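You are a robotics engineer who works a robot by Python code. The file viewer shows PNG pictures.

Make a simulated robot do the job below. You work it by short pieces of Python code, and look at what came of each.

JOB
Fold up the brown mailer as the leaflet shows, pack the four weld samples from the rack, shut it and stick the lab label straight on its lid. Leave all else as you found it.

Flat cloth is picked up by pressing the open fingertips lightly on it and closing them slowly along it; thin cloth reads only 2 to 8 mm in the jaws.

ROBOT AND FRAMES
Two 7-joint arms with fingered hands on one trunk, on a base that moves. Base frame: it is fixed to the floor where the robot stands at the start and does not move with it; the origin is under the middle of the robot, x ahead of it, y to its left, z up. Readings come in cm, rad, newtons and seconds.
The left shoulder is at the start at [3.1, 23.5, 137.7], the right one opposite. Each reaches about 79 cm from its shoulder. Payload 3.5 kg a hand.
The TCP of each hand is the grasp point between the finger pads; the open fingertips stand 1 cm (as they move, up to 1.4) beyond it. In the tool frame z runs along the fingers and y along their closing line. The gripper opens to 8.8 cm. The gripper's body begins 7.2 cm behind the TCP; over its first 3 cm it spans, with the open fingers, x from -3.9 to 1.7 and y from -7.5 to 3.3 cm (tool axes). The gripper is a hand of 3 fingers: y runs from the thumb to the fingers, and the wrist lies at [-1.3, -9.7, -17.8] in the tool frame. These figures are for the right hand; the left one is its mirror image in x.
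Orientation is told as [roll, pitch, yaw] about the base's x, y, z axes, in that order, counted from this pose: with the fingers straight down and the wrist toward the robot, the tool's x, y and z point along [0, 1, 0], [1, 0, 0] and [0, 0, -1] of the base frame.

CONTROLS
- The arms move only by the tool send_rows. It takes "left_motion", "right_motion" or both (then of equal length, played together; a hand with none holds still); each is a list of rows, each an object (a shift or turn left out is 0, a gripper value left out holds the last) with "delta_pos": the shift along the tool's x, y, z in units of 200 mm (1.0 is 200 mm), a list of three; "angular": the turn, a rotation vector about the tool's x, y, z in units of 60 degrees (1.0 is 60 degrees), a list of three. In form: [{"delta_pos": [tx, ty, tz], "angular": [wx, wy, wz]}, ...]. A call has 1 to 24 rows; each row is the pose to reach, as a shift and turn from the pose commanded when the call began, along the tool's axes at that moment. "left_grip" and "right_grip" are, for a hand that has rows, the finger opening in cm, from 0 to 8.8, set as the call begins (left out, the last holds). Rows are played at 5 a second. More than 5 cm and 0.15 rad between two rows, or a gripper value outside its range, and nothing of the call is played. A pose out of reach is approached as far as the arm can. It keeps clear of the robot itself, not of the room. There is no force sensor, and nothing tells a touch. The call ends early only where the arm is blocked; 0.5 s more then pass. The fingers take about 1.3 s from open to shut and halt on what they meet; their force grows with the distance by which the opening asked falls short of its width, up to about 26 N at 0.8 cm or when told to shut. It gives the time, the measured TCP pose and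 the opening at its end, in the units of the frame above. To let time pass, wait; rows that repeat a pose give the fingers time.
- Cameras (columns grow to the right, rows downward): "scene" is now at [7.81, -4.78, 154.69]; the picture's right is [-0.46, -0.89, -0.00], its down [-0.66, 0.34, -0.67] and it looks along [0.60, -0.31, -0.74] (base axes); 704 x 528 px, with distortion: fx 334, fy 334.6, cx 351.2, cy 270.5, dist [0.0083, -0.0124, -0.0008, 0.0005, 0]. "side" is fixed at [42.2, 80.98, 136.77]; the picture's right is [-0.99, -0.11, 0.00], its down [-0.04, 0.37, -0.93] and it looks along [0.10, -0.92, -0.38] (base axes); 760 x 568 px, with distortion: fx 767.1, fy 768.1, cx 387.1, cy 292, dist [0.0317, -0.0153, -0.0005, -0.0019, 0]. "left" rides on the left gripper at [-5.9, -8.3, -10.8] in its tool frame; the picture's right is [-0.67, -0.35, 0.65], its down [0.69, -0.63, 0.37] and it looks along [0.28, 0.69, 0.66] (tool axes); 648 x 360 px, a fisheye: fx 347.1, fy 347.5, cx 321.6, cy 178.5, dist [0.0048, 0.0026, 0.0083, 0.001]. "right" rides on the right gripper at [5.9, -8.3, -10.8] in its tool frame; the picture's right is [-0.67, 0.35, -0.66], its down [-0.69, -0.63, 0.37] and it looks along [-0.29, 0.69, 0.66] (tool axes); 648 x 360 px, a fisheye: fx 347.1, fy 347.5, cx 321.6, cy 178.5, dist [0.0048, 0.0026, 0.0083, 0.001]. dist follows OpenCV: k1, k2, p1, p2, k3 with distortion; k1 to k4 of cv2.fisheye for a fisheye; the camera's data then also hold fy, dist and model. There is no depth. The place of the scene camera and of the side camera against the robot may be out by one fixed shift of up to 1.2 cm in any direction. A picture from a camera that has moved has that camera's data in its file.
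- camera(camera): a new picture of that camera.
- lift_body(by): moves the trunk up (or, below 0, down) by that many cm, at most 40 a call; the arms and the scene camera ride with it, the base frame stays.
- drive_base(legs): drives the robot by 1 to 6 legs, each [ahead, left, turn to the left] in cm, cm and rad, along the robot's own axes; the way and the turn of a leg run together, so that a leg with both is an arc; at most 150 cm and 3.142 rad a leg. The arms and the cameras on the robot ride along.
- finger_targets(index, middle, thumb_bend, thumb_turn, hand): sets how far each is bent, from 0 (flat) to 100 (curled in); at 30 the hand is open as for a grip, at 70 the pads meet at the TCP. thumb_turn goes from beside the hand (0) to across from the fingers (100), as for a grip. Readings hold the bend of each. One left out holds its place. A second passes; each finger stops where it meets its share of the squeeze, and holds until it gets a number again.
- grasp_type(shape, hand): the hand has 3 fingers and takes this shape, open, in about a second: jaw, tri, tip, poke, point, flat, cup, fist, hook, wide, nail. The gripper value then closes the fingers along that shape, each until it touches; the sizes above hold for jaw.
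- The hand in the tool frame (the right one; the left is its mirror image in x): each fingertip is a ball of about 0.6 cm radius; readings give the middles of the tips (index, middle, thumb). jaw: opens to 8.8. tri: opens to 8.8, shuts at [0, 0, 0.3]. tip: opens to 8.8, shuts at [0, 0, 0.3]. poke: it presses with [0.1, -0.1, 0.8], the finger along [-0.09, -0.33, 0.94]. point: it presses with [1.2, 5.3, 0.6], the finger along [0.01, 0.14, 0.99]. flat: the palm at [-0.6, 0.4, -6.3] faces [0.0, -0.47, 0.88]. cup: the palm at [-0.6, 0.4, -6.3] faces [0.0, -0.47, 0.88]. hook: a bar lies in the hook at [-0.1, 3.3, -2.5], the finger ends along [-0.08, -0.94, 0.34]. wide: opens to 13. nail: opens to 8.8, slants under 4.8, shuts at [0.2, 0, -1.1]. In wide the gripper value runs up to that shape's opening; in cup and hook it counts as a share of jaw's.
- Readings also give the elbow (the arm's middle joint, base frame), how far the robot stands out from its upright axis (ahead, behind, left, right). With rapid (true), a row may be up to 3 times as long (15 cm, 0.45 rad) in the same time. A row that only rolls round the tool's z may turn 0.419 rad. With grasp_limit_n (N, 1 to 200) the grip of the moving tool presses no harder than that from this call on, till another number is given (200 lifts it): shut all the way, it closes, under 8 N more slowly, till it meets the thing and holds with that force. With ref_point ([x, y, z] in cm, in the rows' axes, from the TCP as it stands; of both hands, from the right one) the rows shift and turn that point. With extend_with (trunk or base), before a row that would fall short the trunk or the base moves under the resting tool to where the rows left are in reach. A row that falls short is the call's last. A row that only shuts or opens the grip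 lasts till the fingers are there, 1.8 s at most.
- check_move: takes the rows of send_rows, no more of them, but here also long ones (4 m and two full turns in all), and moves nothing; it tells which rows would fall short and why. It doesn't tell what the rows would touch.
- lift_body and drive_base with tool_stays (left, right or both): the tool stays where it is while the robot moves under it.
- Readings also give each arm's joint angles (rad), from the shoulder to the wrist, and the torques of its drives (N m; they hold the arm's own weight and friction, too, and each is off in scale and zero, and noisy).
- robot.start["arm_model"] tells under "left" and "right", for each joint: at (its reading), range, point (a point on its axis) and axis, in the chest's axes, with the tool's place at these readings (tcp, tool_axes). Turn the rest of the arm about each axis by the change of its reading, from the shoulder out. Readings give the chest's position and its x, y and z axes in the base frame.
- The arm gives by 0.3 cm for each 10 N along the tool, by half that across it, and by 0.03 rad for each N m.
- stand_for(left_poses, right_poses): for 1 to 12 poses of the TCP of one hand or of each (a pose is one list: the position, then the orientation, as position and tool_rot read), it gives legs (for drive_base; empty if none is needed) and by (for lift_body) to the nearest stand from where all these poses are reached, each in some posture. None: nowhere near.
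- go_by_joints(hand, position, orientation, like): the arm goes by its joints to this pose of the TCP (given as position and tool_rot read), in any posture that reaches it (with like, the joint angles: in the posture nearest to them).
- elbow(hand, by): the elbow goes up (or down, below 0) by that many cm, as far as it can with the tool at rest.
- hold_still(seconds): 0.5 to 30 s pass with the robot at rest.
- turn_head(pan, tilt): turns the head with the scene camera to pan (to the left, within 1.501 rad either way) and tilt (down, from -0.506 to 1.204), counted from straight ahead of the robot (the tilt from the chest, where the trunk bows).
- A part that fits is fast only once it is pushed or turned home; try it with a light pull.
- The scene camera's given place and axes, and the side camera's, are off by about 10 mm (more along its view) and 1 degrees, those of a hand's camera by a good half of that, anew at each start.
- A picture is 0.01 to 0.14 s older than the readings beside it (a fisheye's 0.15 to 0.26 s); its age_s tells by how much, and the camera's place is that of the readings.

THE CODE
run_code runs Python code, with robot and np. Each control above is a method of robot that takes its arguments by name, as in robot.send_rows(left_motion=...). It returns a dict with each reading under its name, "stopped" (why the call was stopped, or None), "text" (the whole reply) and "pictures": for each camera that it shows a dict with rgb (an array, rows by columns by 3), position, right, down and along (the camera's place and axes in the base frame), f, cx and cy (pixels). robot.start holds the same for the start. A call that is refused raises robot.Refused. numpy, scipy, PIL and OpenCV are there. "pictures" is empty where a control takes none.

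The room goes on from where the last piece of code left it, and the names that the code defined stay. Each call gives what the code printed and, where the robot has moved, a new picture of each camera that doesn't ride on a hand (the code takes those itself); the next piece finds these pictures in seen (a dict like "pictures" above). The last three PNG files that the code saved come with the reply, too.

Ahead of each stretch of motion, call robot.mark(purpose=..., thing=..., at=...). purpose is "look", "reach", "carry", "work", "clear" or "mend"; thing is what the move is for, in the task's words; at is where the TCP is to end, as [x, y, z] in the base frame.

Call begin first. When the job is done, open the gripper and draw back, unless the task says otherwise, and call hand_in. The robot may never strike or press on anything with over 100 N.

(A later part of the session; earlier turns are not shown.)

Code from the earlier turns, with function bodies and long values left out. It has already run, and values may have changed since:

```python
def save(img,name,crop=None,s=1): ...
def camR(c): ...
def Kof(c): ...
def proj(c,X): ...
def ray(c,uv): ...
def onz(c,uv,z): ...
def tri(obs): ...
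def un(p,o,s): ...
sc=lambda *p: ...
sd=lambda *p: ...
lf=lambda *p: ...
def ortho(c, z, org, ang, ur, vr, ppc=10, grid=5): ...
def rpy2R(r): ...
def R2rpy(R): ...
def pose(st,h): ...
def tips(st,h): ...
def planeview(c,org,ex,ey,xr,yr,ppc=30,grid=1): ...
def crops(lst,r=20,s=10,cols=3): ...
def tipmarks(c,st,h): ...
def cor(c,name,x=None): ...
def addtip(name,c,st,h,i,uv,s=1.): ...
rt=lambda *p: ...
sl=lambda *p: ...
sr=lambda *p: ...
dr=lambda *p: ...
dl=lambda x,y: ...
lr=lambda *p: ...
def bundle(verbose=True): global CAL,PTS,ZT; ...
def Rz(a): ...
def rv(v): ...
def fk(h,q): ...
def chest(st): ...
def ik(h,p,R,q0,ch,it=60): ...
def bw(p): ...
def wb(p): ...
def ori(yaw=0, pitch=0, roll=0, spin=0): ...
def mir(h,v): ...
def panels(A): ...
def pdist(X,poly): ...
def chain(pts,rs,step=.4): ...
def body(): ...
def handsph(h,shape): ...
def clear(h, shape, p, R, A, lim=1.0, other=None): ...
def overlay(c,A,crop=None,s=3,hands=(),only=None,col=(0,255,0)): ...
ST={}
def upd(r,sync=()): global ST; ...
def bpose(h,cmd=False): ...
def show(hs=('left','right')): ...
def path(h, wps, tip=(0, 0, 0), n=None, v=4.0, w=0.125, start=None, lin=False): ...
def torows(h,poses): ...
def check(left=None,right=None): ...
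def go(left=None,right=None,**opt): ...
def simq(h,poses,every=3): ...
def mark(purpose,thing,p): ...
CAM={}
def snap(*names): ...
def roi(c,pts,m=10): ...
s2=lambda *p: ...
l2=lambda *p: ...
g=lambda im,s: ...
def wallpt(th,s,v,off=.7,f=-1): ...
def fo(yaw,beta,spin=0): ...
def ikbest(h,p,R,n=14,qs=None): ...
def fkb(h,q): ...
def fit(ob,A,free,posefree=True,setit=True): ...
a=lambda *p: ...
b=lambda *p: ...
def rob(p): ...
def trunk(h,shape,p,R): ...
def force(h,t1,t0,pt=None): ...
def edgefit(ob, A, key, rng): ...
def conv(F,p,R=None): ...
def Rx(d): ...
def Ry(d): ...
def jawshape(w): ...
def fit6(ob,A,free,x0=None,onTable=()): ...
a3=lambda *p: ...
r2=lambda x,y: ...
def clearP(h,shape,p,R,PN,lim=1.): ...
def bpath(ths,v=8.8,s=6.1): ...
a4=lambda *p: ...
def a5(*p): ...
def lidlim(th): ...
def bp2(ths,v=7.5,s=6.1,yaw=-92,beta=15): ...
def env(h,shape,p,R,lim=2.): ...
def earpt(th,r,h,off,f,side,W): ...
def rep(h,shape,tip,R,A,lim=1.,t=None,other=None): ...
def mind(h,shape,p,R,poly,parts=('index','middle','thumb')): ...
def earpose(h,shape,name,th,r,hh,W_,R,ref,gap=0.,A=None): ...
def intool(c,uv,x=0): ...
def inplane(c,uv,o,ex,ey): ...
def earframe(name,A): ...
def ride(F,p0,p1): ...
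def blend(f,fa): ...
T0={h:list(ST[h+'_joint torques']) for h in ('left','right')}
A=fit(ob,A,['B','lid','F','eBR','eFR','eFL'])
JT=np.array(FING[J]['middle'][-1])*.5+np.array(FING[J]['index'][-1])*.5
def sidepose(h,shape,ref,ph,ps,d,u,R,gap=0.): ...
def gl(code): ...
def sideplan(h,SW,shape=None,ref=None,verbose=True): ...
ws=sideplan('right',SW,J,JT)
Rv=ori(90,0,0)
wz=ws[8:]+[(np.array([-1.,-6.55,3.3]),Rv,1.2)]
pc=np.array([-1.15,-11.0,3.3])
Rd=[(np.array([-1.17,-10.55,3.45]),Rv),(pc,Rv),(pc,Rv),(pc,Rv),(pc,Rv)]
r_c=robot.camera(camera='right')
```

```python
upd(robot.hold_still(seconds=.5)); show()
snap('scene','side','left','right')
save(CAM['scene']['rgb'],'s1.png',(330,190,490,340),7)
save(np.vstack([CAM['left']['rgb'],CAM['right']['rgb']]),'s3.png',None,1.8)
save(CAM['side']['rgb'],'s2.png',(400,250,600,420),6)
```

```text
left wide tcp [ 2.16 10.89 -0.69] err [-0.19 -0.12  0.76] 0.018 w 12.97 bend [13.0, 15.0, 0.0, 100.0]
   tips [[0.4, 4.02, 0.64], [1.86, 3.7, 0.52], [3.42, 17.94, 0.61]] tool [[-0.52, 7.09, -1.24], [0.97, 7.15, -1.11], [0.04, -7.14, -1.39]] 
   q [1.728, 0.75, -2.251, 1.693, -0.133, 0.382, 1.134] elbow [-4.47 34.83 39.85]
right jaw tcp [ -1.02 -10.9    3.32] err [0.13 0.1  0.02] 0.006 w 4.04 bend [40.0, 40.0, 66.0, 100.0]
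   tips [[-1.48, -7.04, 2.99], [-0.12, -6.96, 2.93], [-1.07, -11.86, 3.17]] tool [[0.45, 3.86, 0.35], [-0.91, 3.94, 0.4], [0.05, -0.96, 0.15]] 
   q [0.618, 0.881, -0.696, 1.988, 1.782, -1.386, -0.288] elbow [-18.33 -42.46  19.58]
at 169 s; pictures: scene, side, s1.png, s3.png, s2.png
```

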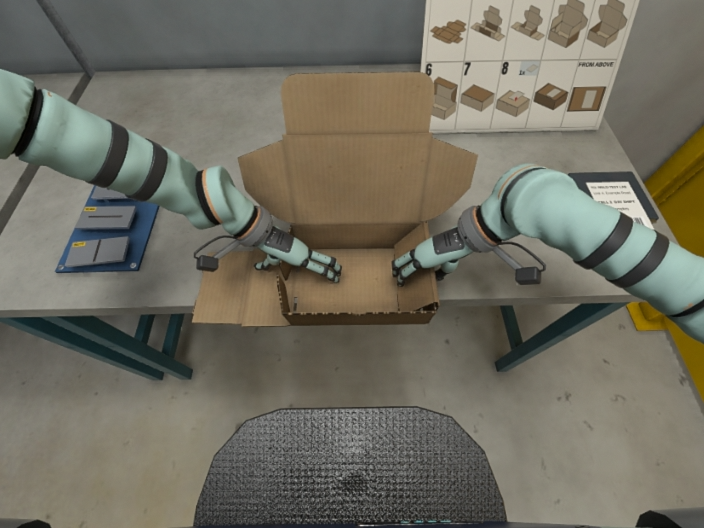

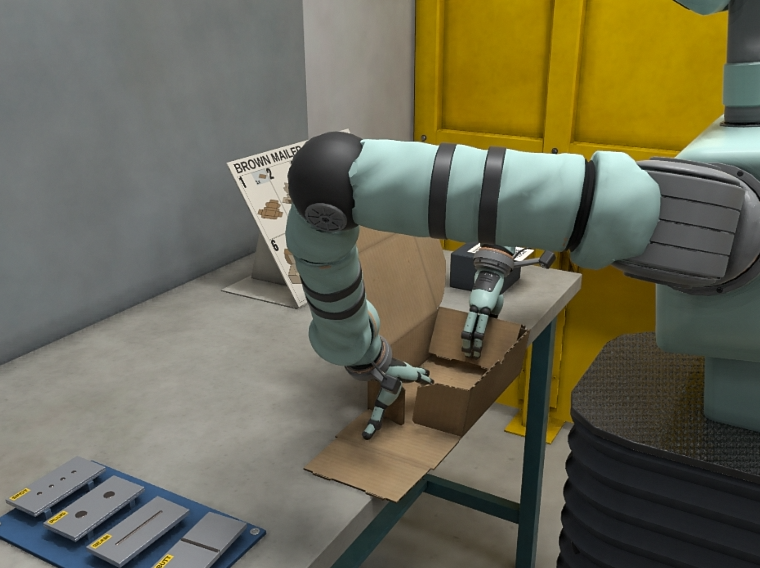

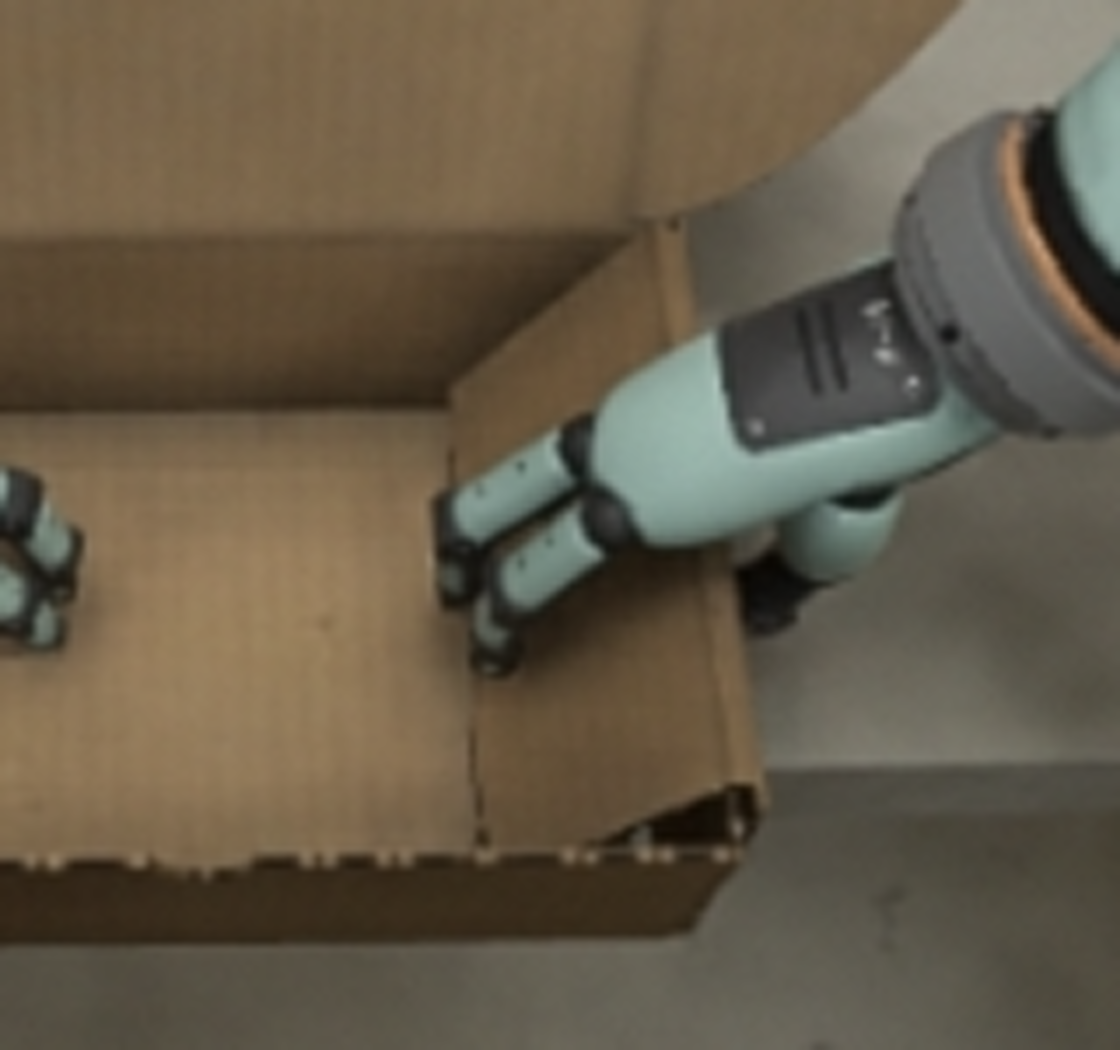

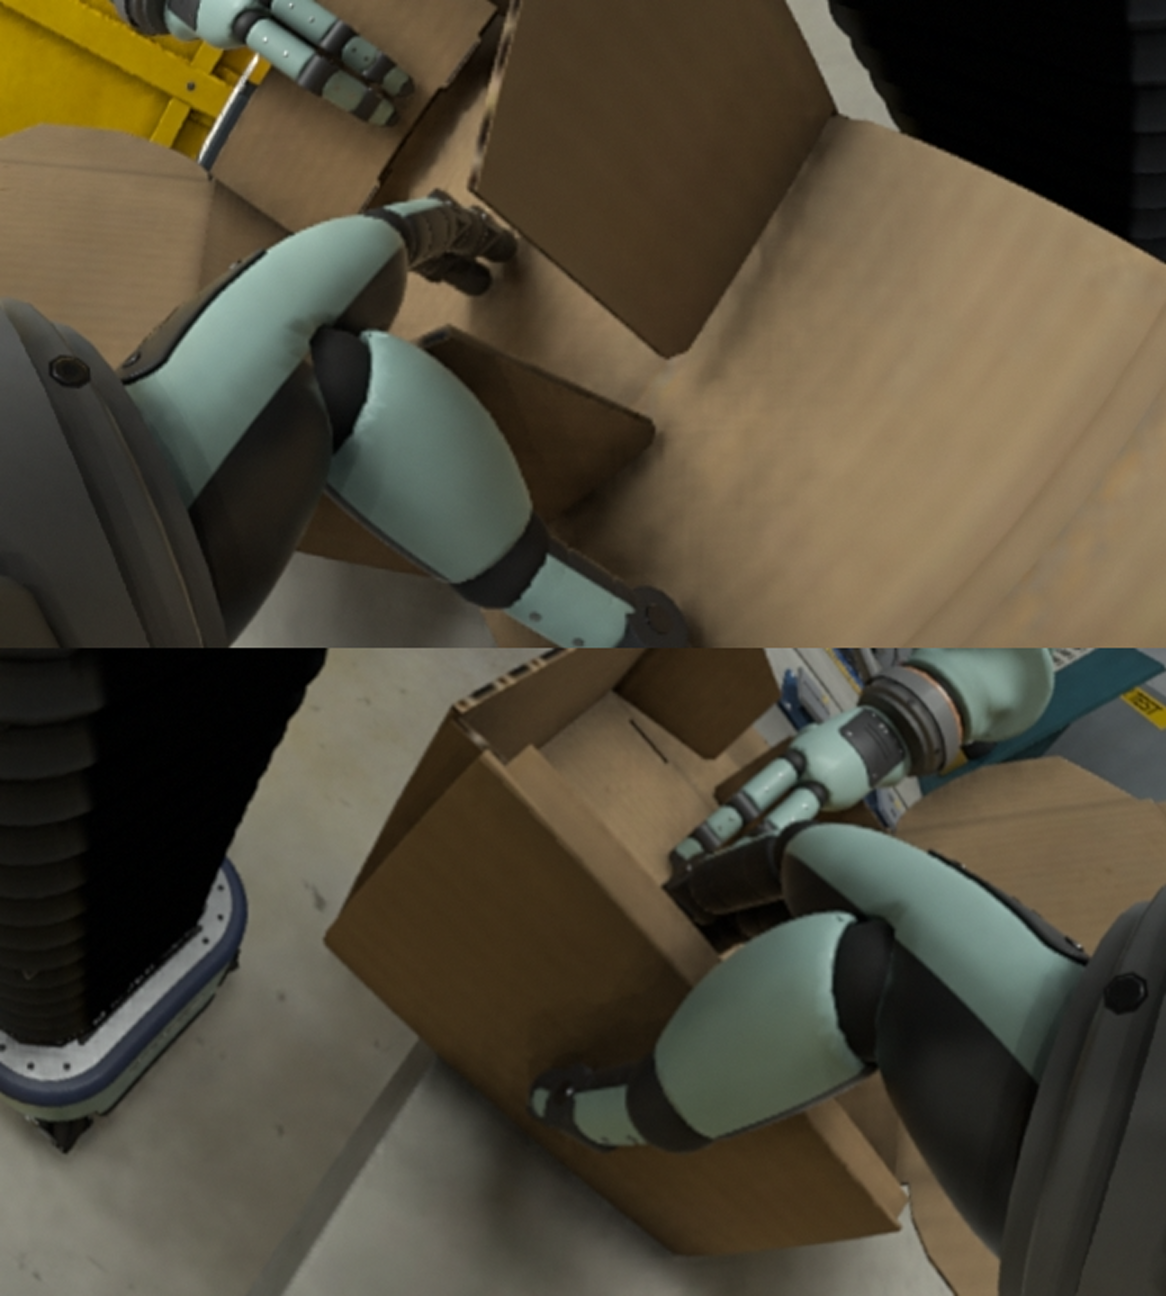

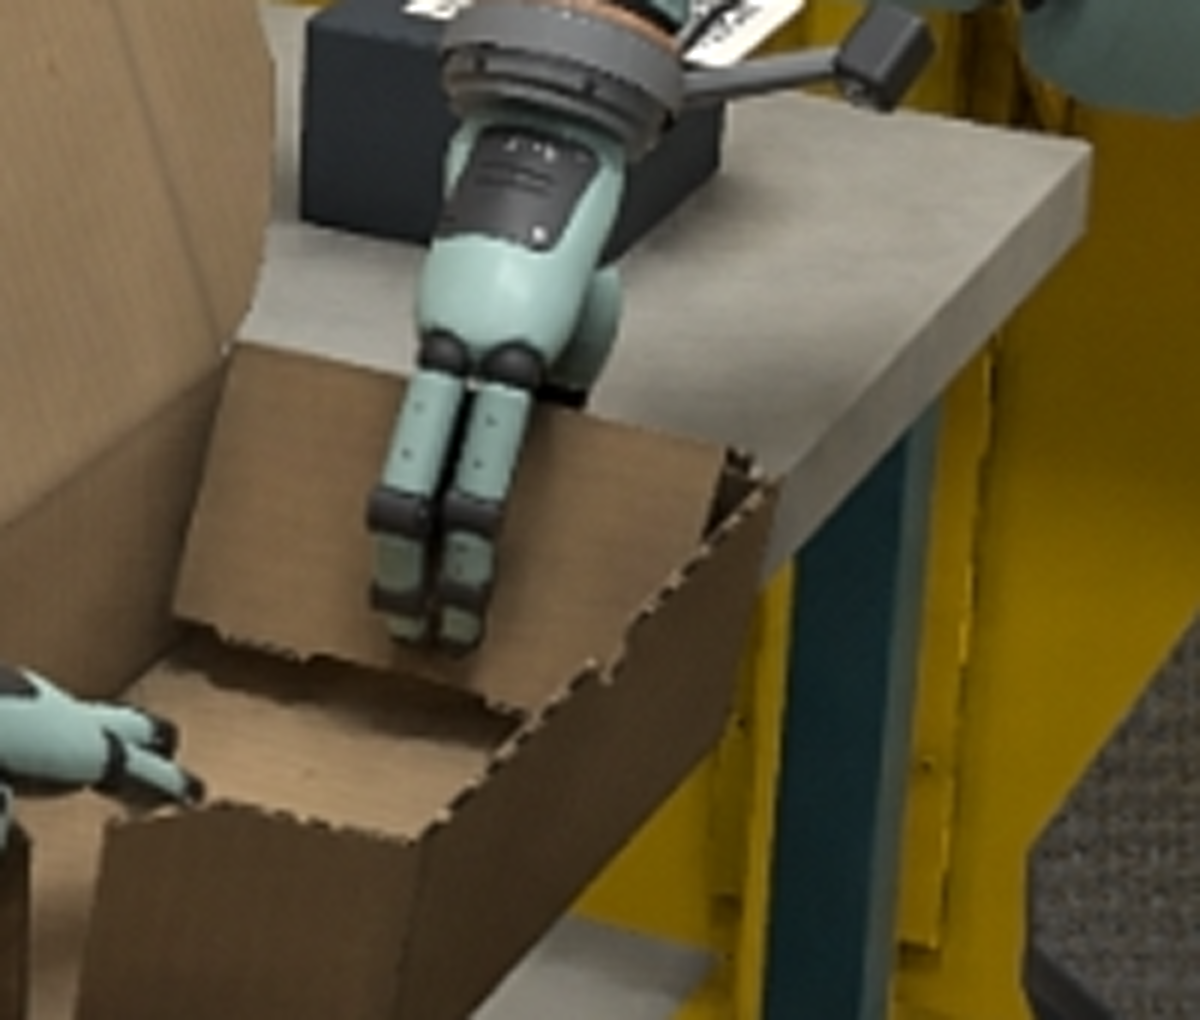

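```python
pc=np.array([-1.15,-11.0,3.1])
Rd=[(pc,Rv)]*4
go(right=Rd,right_grip=0,grasp_limit_n=200)
show(); print(force('left',ST['left_joint torques'],T0['left']))
snap('scene','side','left','right')
save(CAM['scene']['rgb'],'s1.png',(330,190,490,340),7)
save(np.vstack([CAM['left']['rgb'],CAM['right']['rgb']]),'s3.png',None,1.8)
save(CAM['side']['rgb'],'s2.png',(400,250,600,420),6)
```

```text
left wide tcp [ 2.15 10.87 -0.68] err [-0.19 -0.14  0.77] 0.020 w 13.0 bend [13.0, 15.0, 0.0, 100.0]
   tips [[0.42, 3.99, 0.66], [1.88, 3.68, 0.55], [3.4, 17.83, 0.53]] tool [[-0.52, 7.09, -1.24], [0.97, 7.15, -1.11], [0.06, -7.05, -1.32]] 
   q [1.728, 0.752, -2.251, 1.693, -0.131, 0.384, 1.134] elbow [-4.47 34.83 39.85]
right jaw tcp [ -1.05 -10.88   3.16] err [0.1  0.12 0.06] 0.006 w 3.81 bend [43.0, 43.0, 66.0, 100.0]
   tips [[-1.65, -7.35, 2.78], [-0.15, -7.34, 2.86], [-1.05, -11.77, 3.08]] tool [[0.59, 3.53, 0.4], [-0.91, 3.54, 0.31], [0.0, -0.89, 0.08]] 
   q [0.616, 0.88, -0.696, 1.984, 1.778, -1.384, -0.29] elbow [-18.57 -42.58  19.14]
[ 1.95 -2.75 17.14]
at 170 s; pictures: scene, side, s1.png, s3.png, s2.png
```

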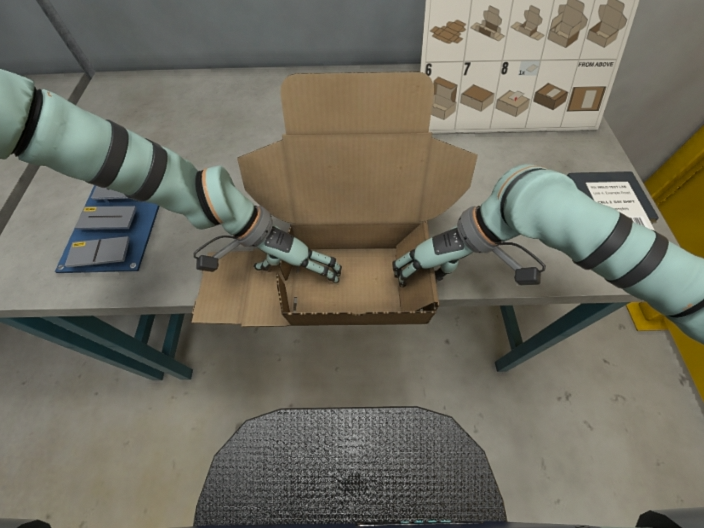

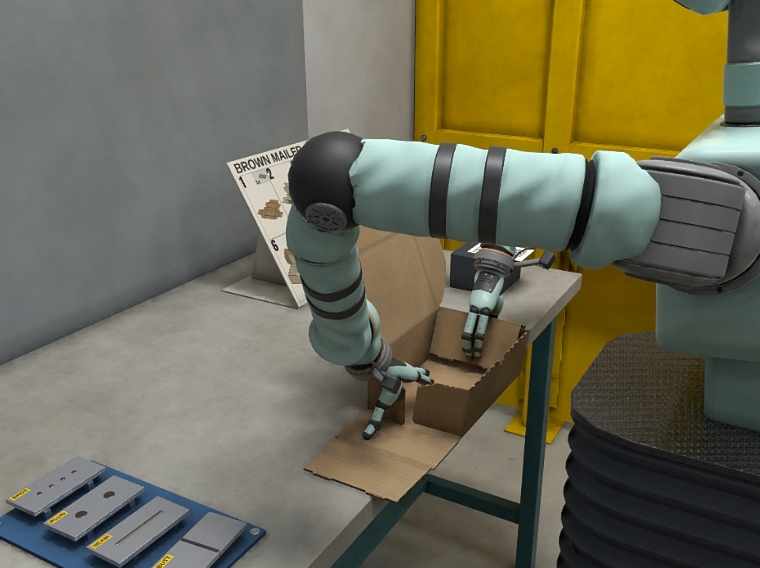

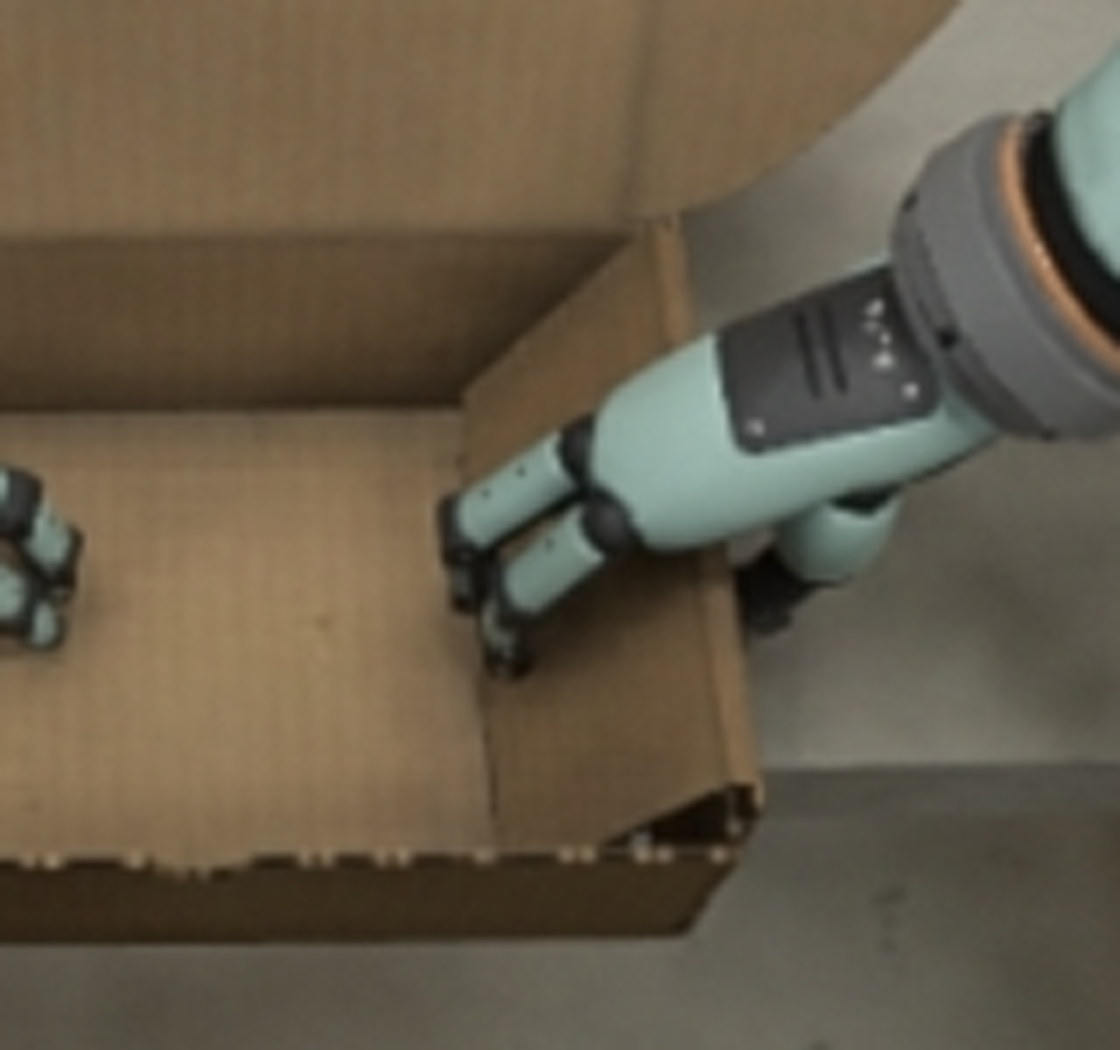

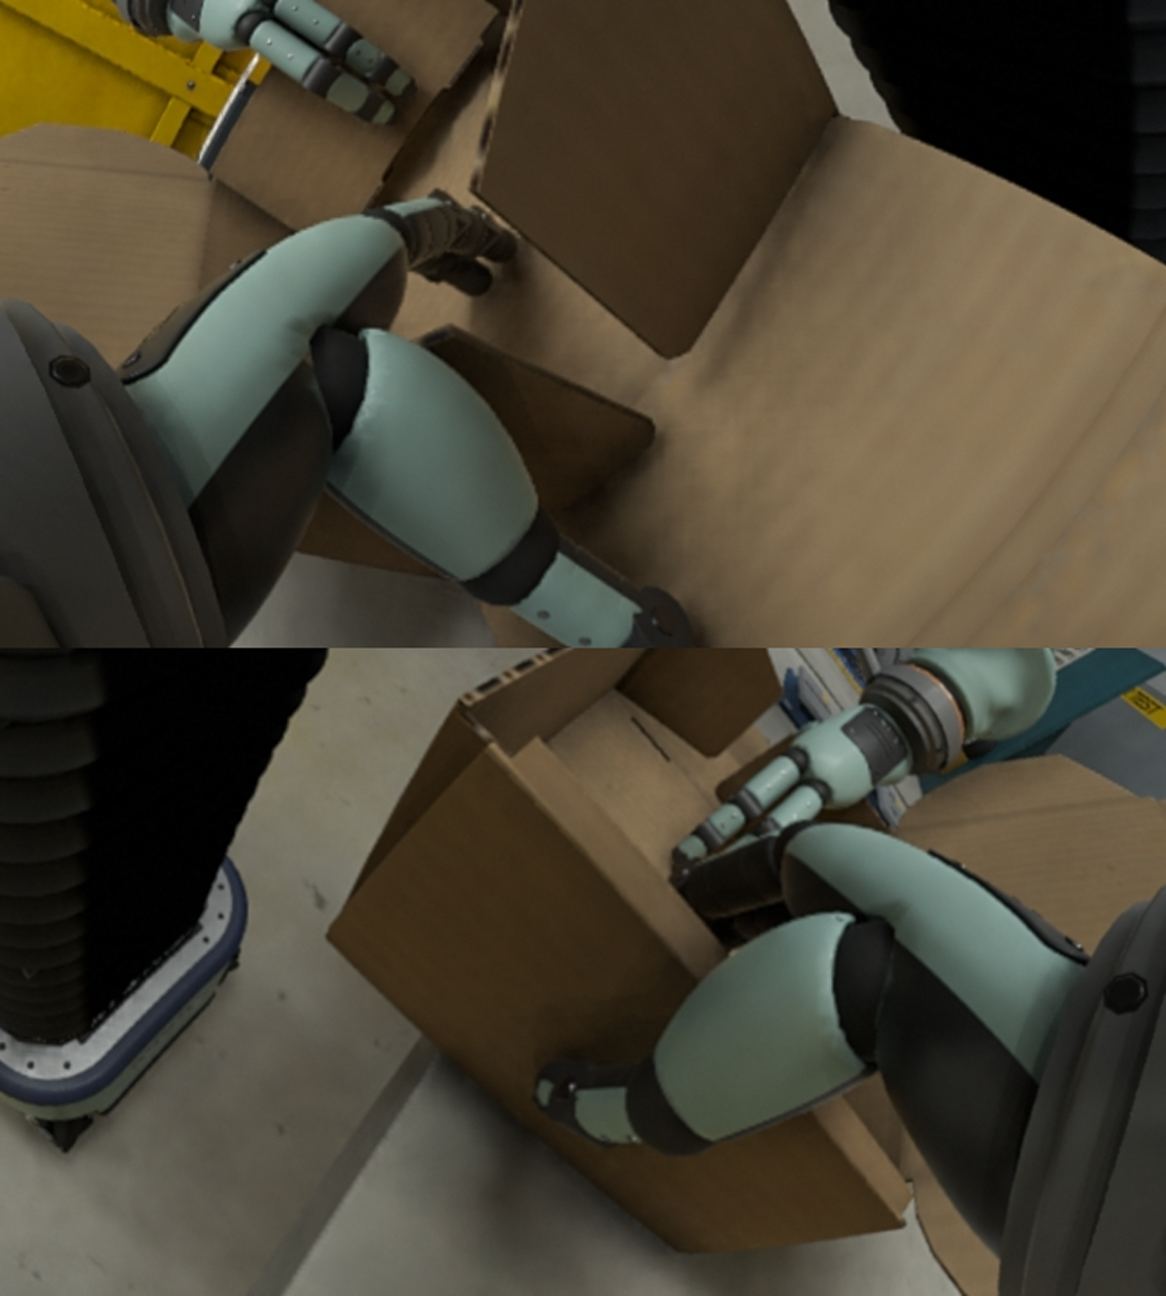

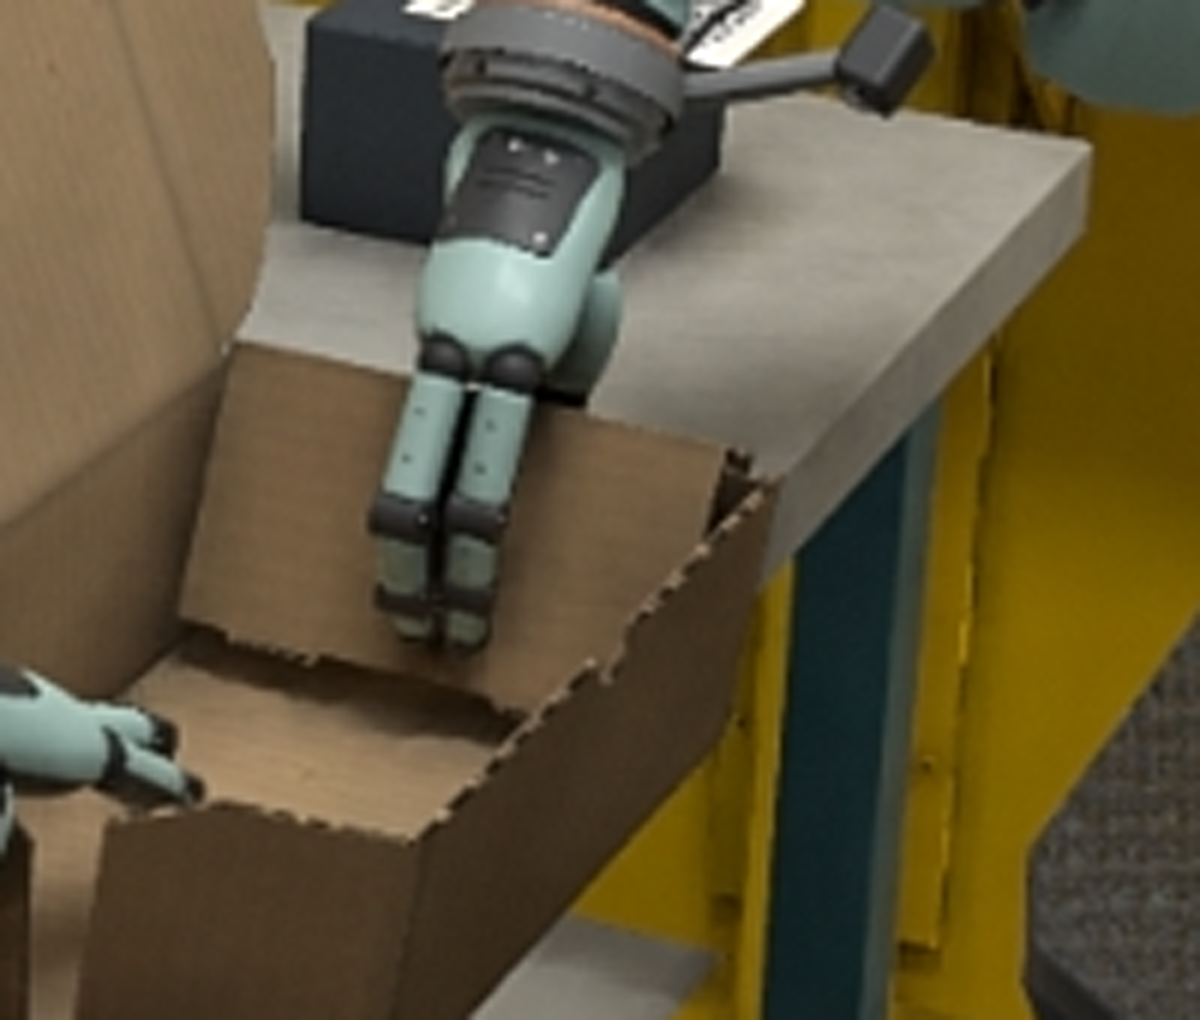

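```python
upd(robot.hold_still(seconds=3)); show(['right'])
snap('scene','side','left','right')
save(CAM['scene']['rgb'],'s1.png',(330,190,490,340),7)
```

```text
right jaw tcp [ -1.15 -11.18   3.2 ] err [ 0.   -0.18  0.1 ] 0.003 w 3.3 bend [45.0, 46.0, 65.0, 100.0]
   tips [[-1.72, -7.97, 2.89], [-0.23, -7.9, 2.85], [-1.08, -11.94, 3.09]] tool [[0.56, 3.22, 0.31], [-0.93, 3.28, 0.35], [-0.06, -0.76, 0.11]] 
   q [0.616, 0.88, -0.696, 1.984, 1.778, -1.386, -0.291] elbow [-18.57 -42.58  19.14]
at 173 s; pictures: scene, side, s1.png
```

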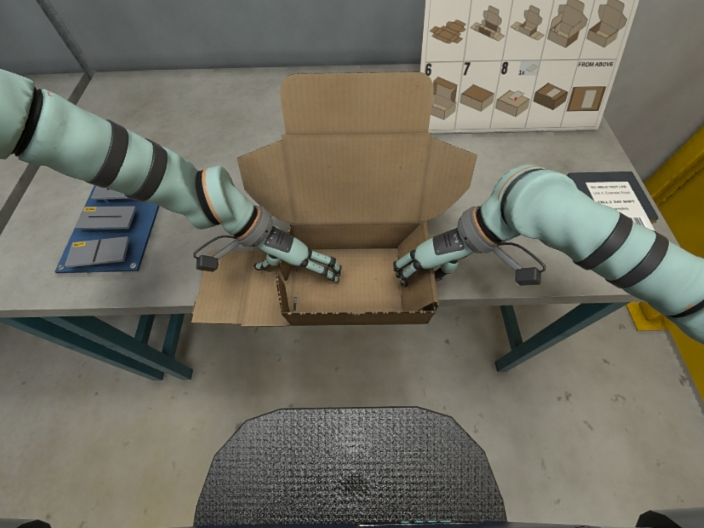

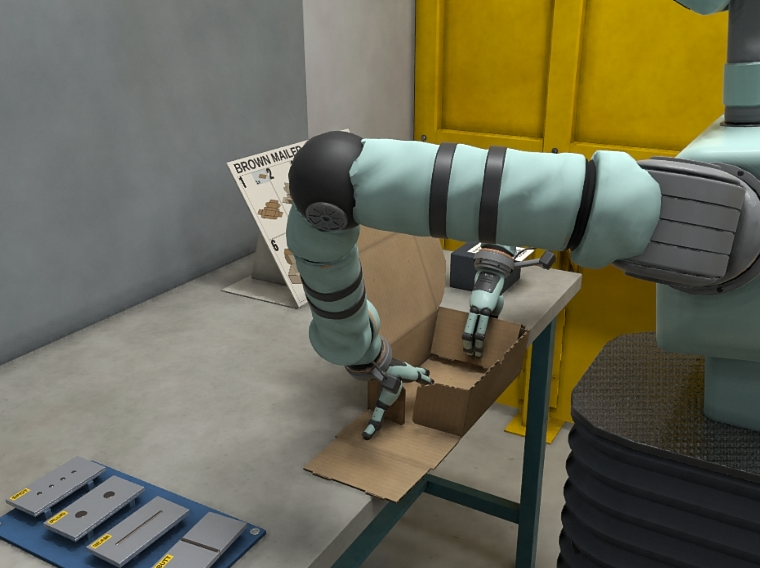

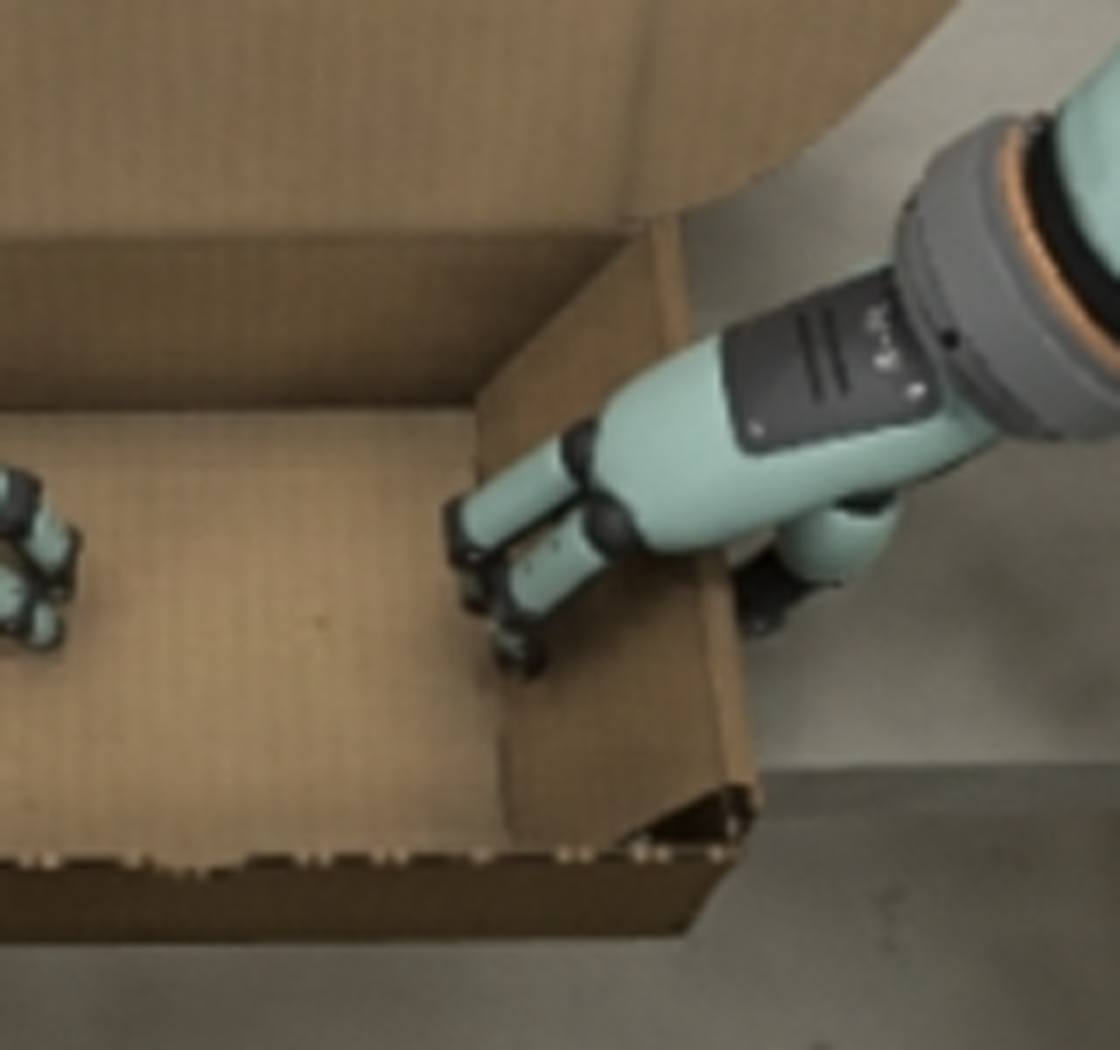

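```python
r_=robot.finger_targets(index=71,middle=71,hand='right'); upd(r_); print(r_['stopped']); show(['right'])
snap('scene','side','left','right')
save(CAM['scene']['rgb'],'s1.png',(330,190,490,340),7)
```

```text
None
right fingers tcp [ -1.02 -10.91   3.29] err [0.13 0.09 0.19] 0.006 w 2.52 bend [45.0, 46.0, 68.0, 100.0]
   tips [[-1.55, -7.53, 2.7], [-0.09, -7.65, 2.81], [-1.02, -11.67, 3.15]] tool [[0.51, 3.38, 0.6], [-0.95, 3.26, 0.49], [0.0, -0.76, 0.14]] 
   q [0.614, 0.881, -0.693, 1.984, 1.78, -1.382, -0.295] elbow [-18.61 -42.42  19.19]
at 175 s; pictures: scene, side, s1.png
```

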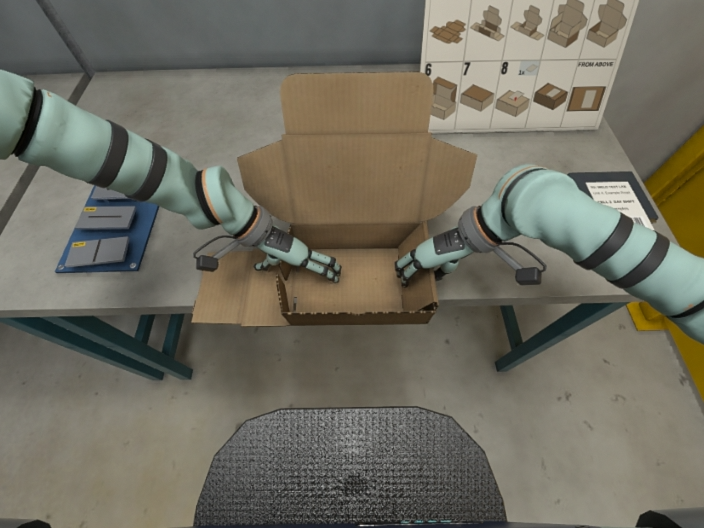

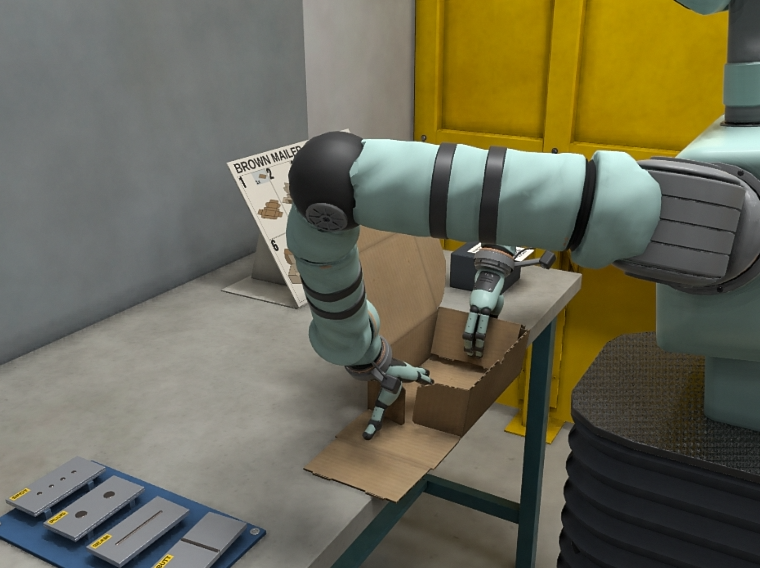

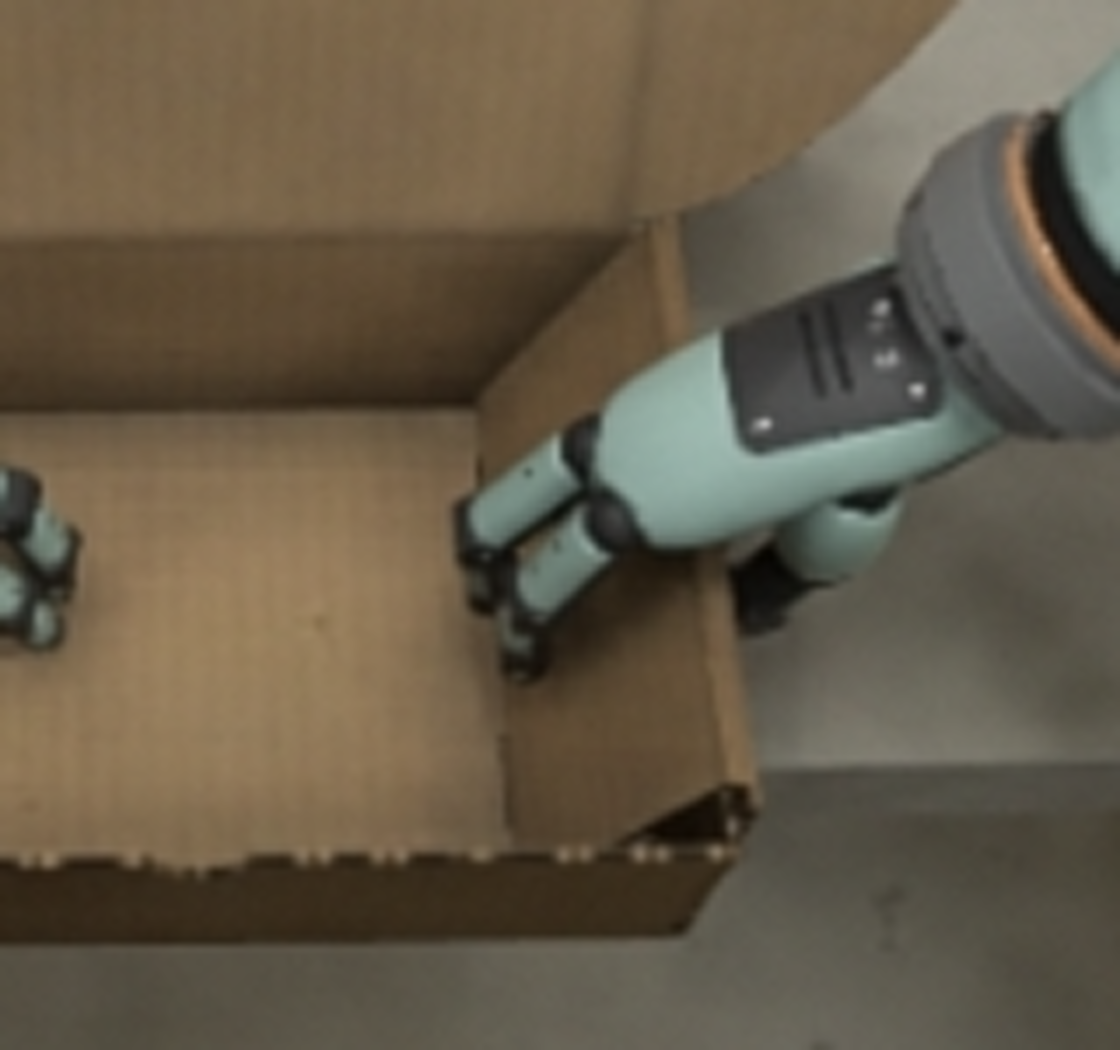

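```python
A.update(oR=91,iR=158,F=83)
r=CAM['right']; s=CAM['side']; l=CAM['left']
im1=save(r['rgb'],'s1.png',(220,0,360,120),9)
save(r['rgb'],'s3.png',(420,220,560,350),9)
save(s['rgb'],'s2.png',(490,305,545,355),20)
```

```text
at 175 s; pictures: s1.png, s3.png, s2.png
```

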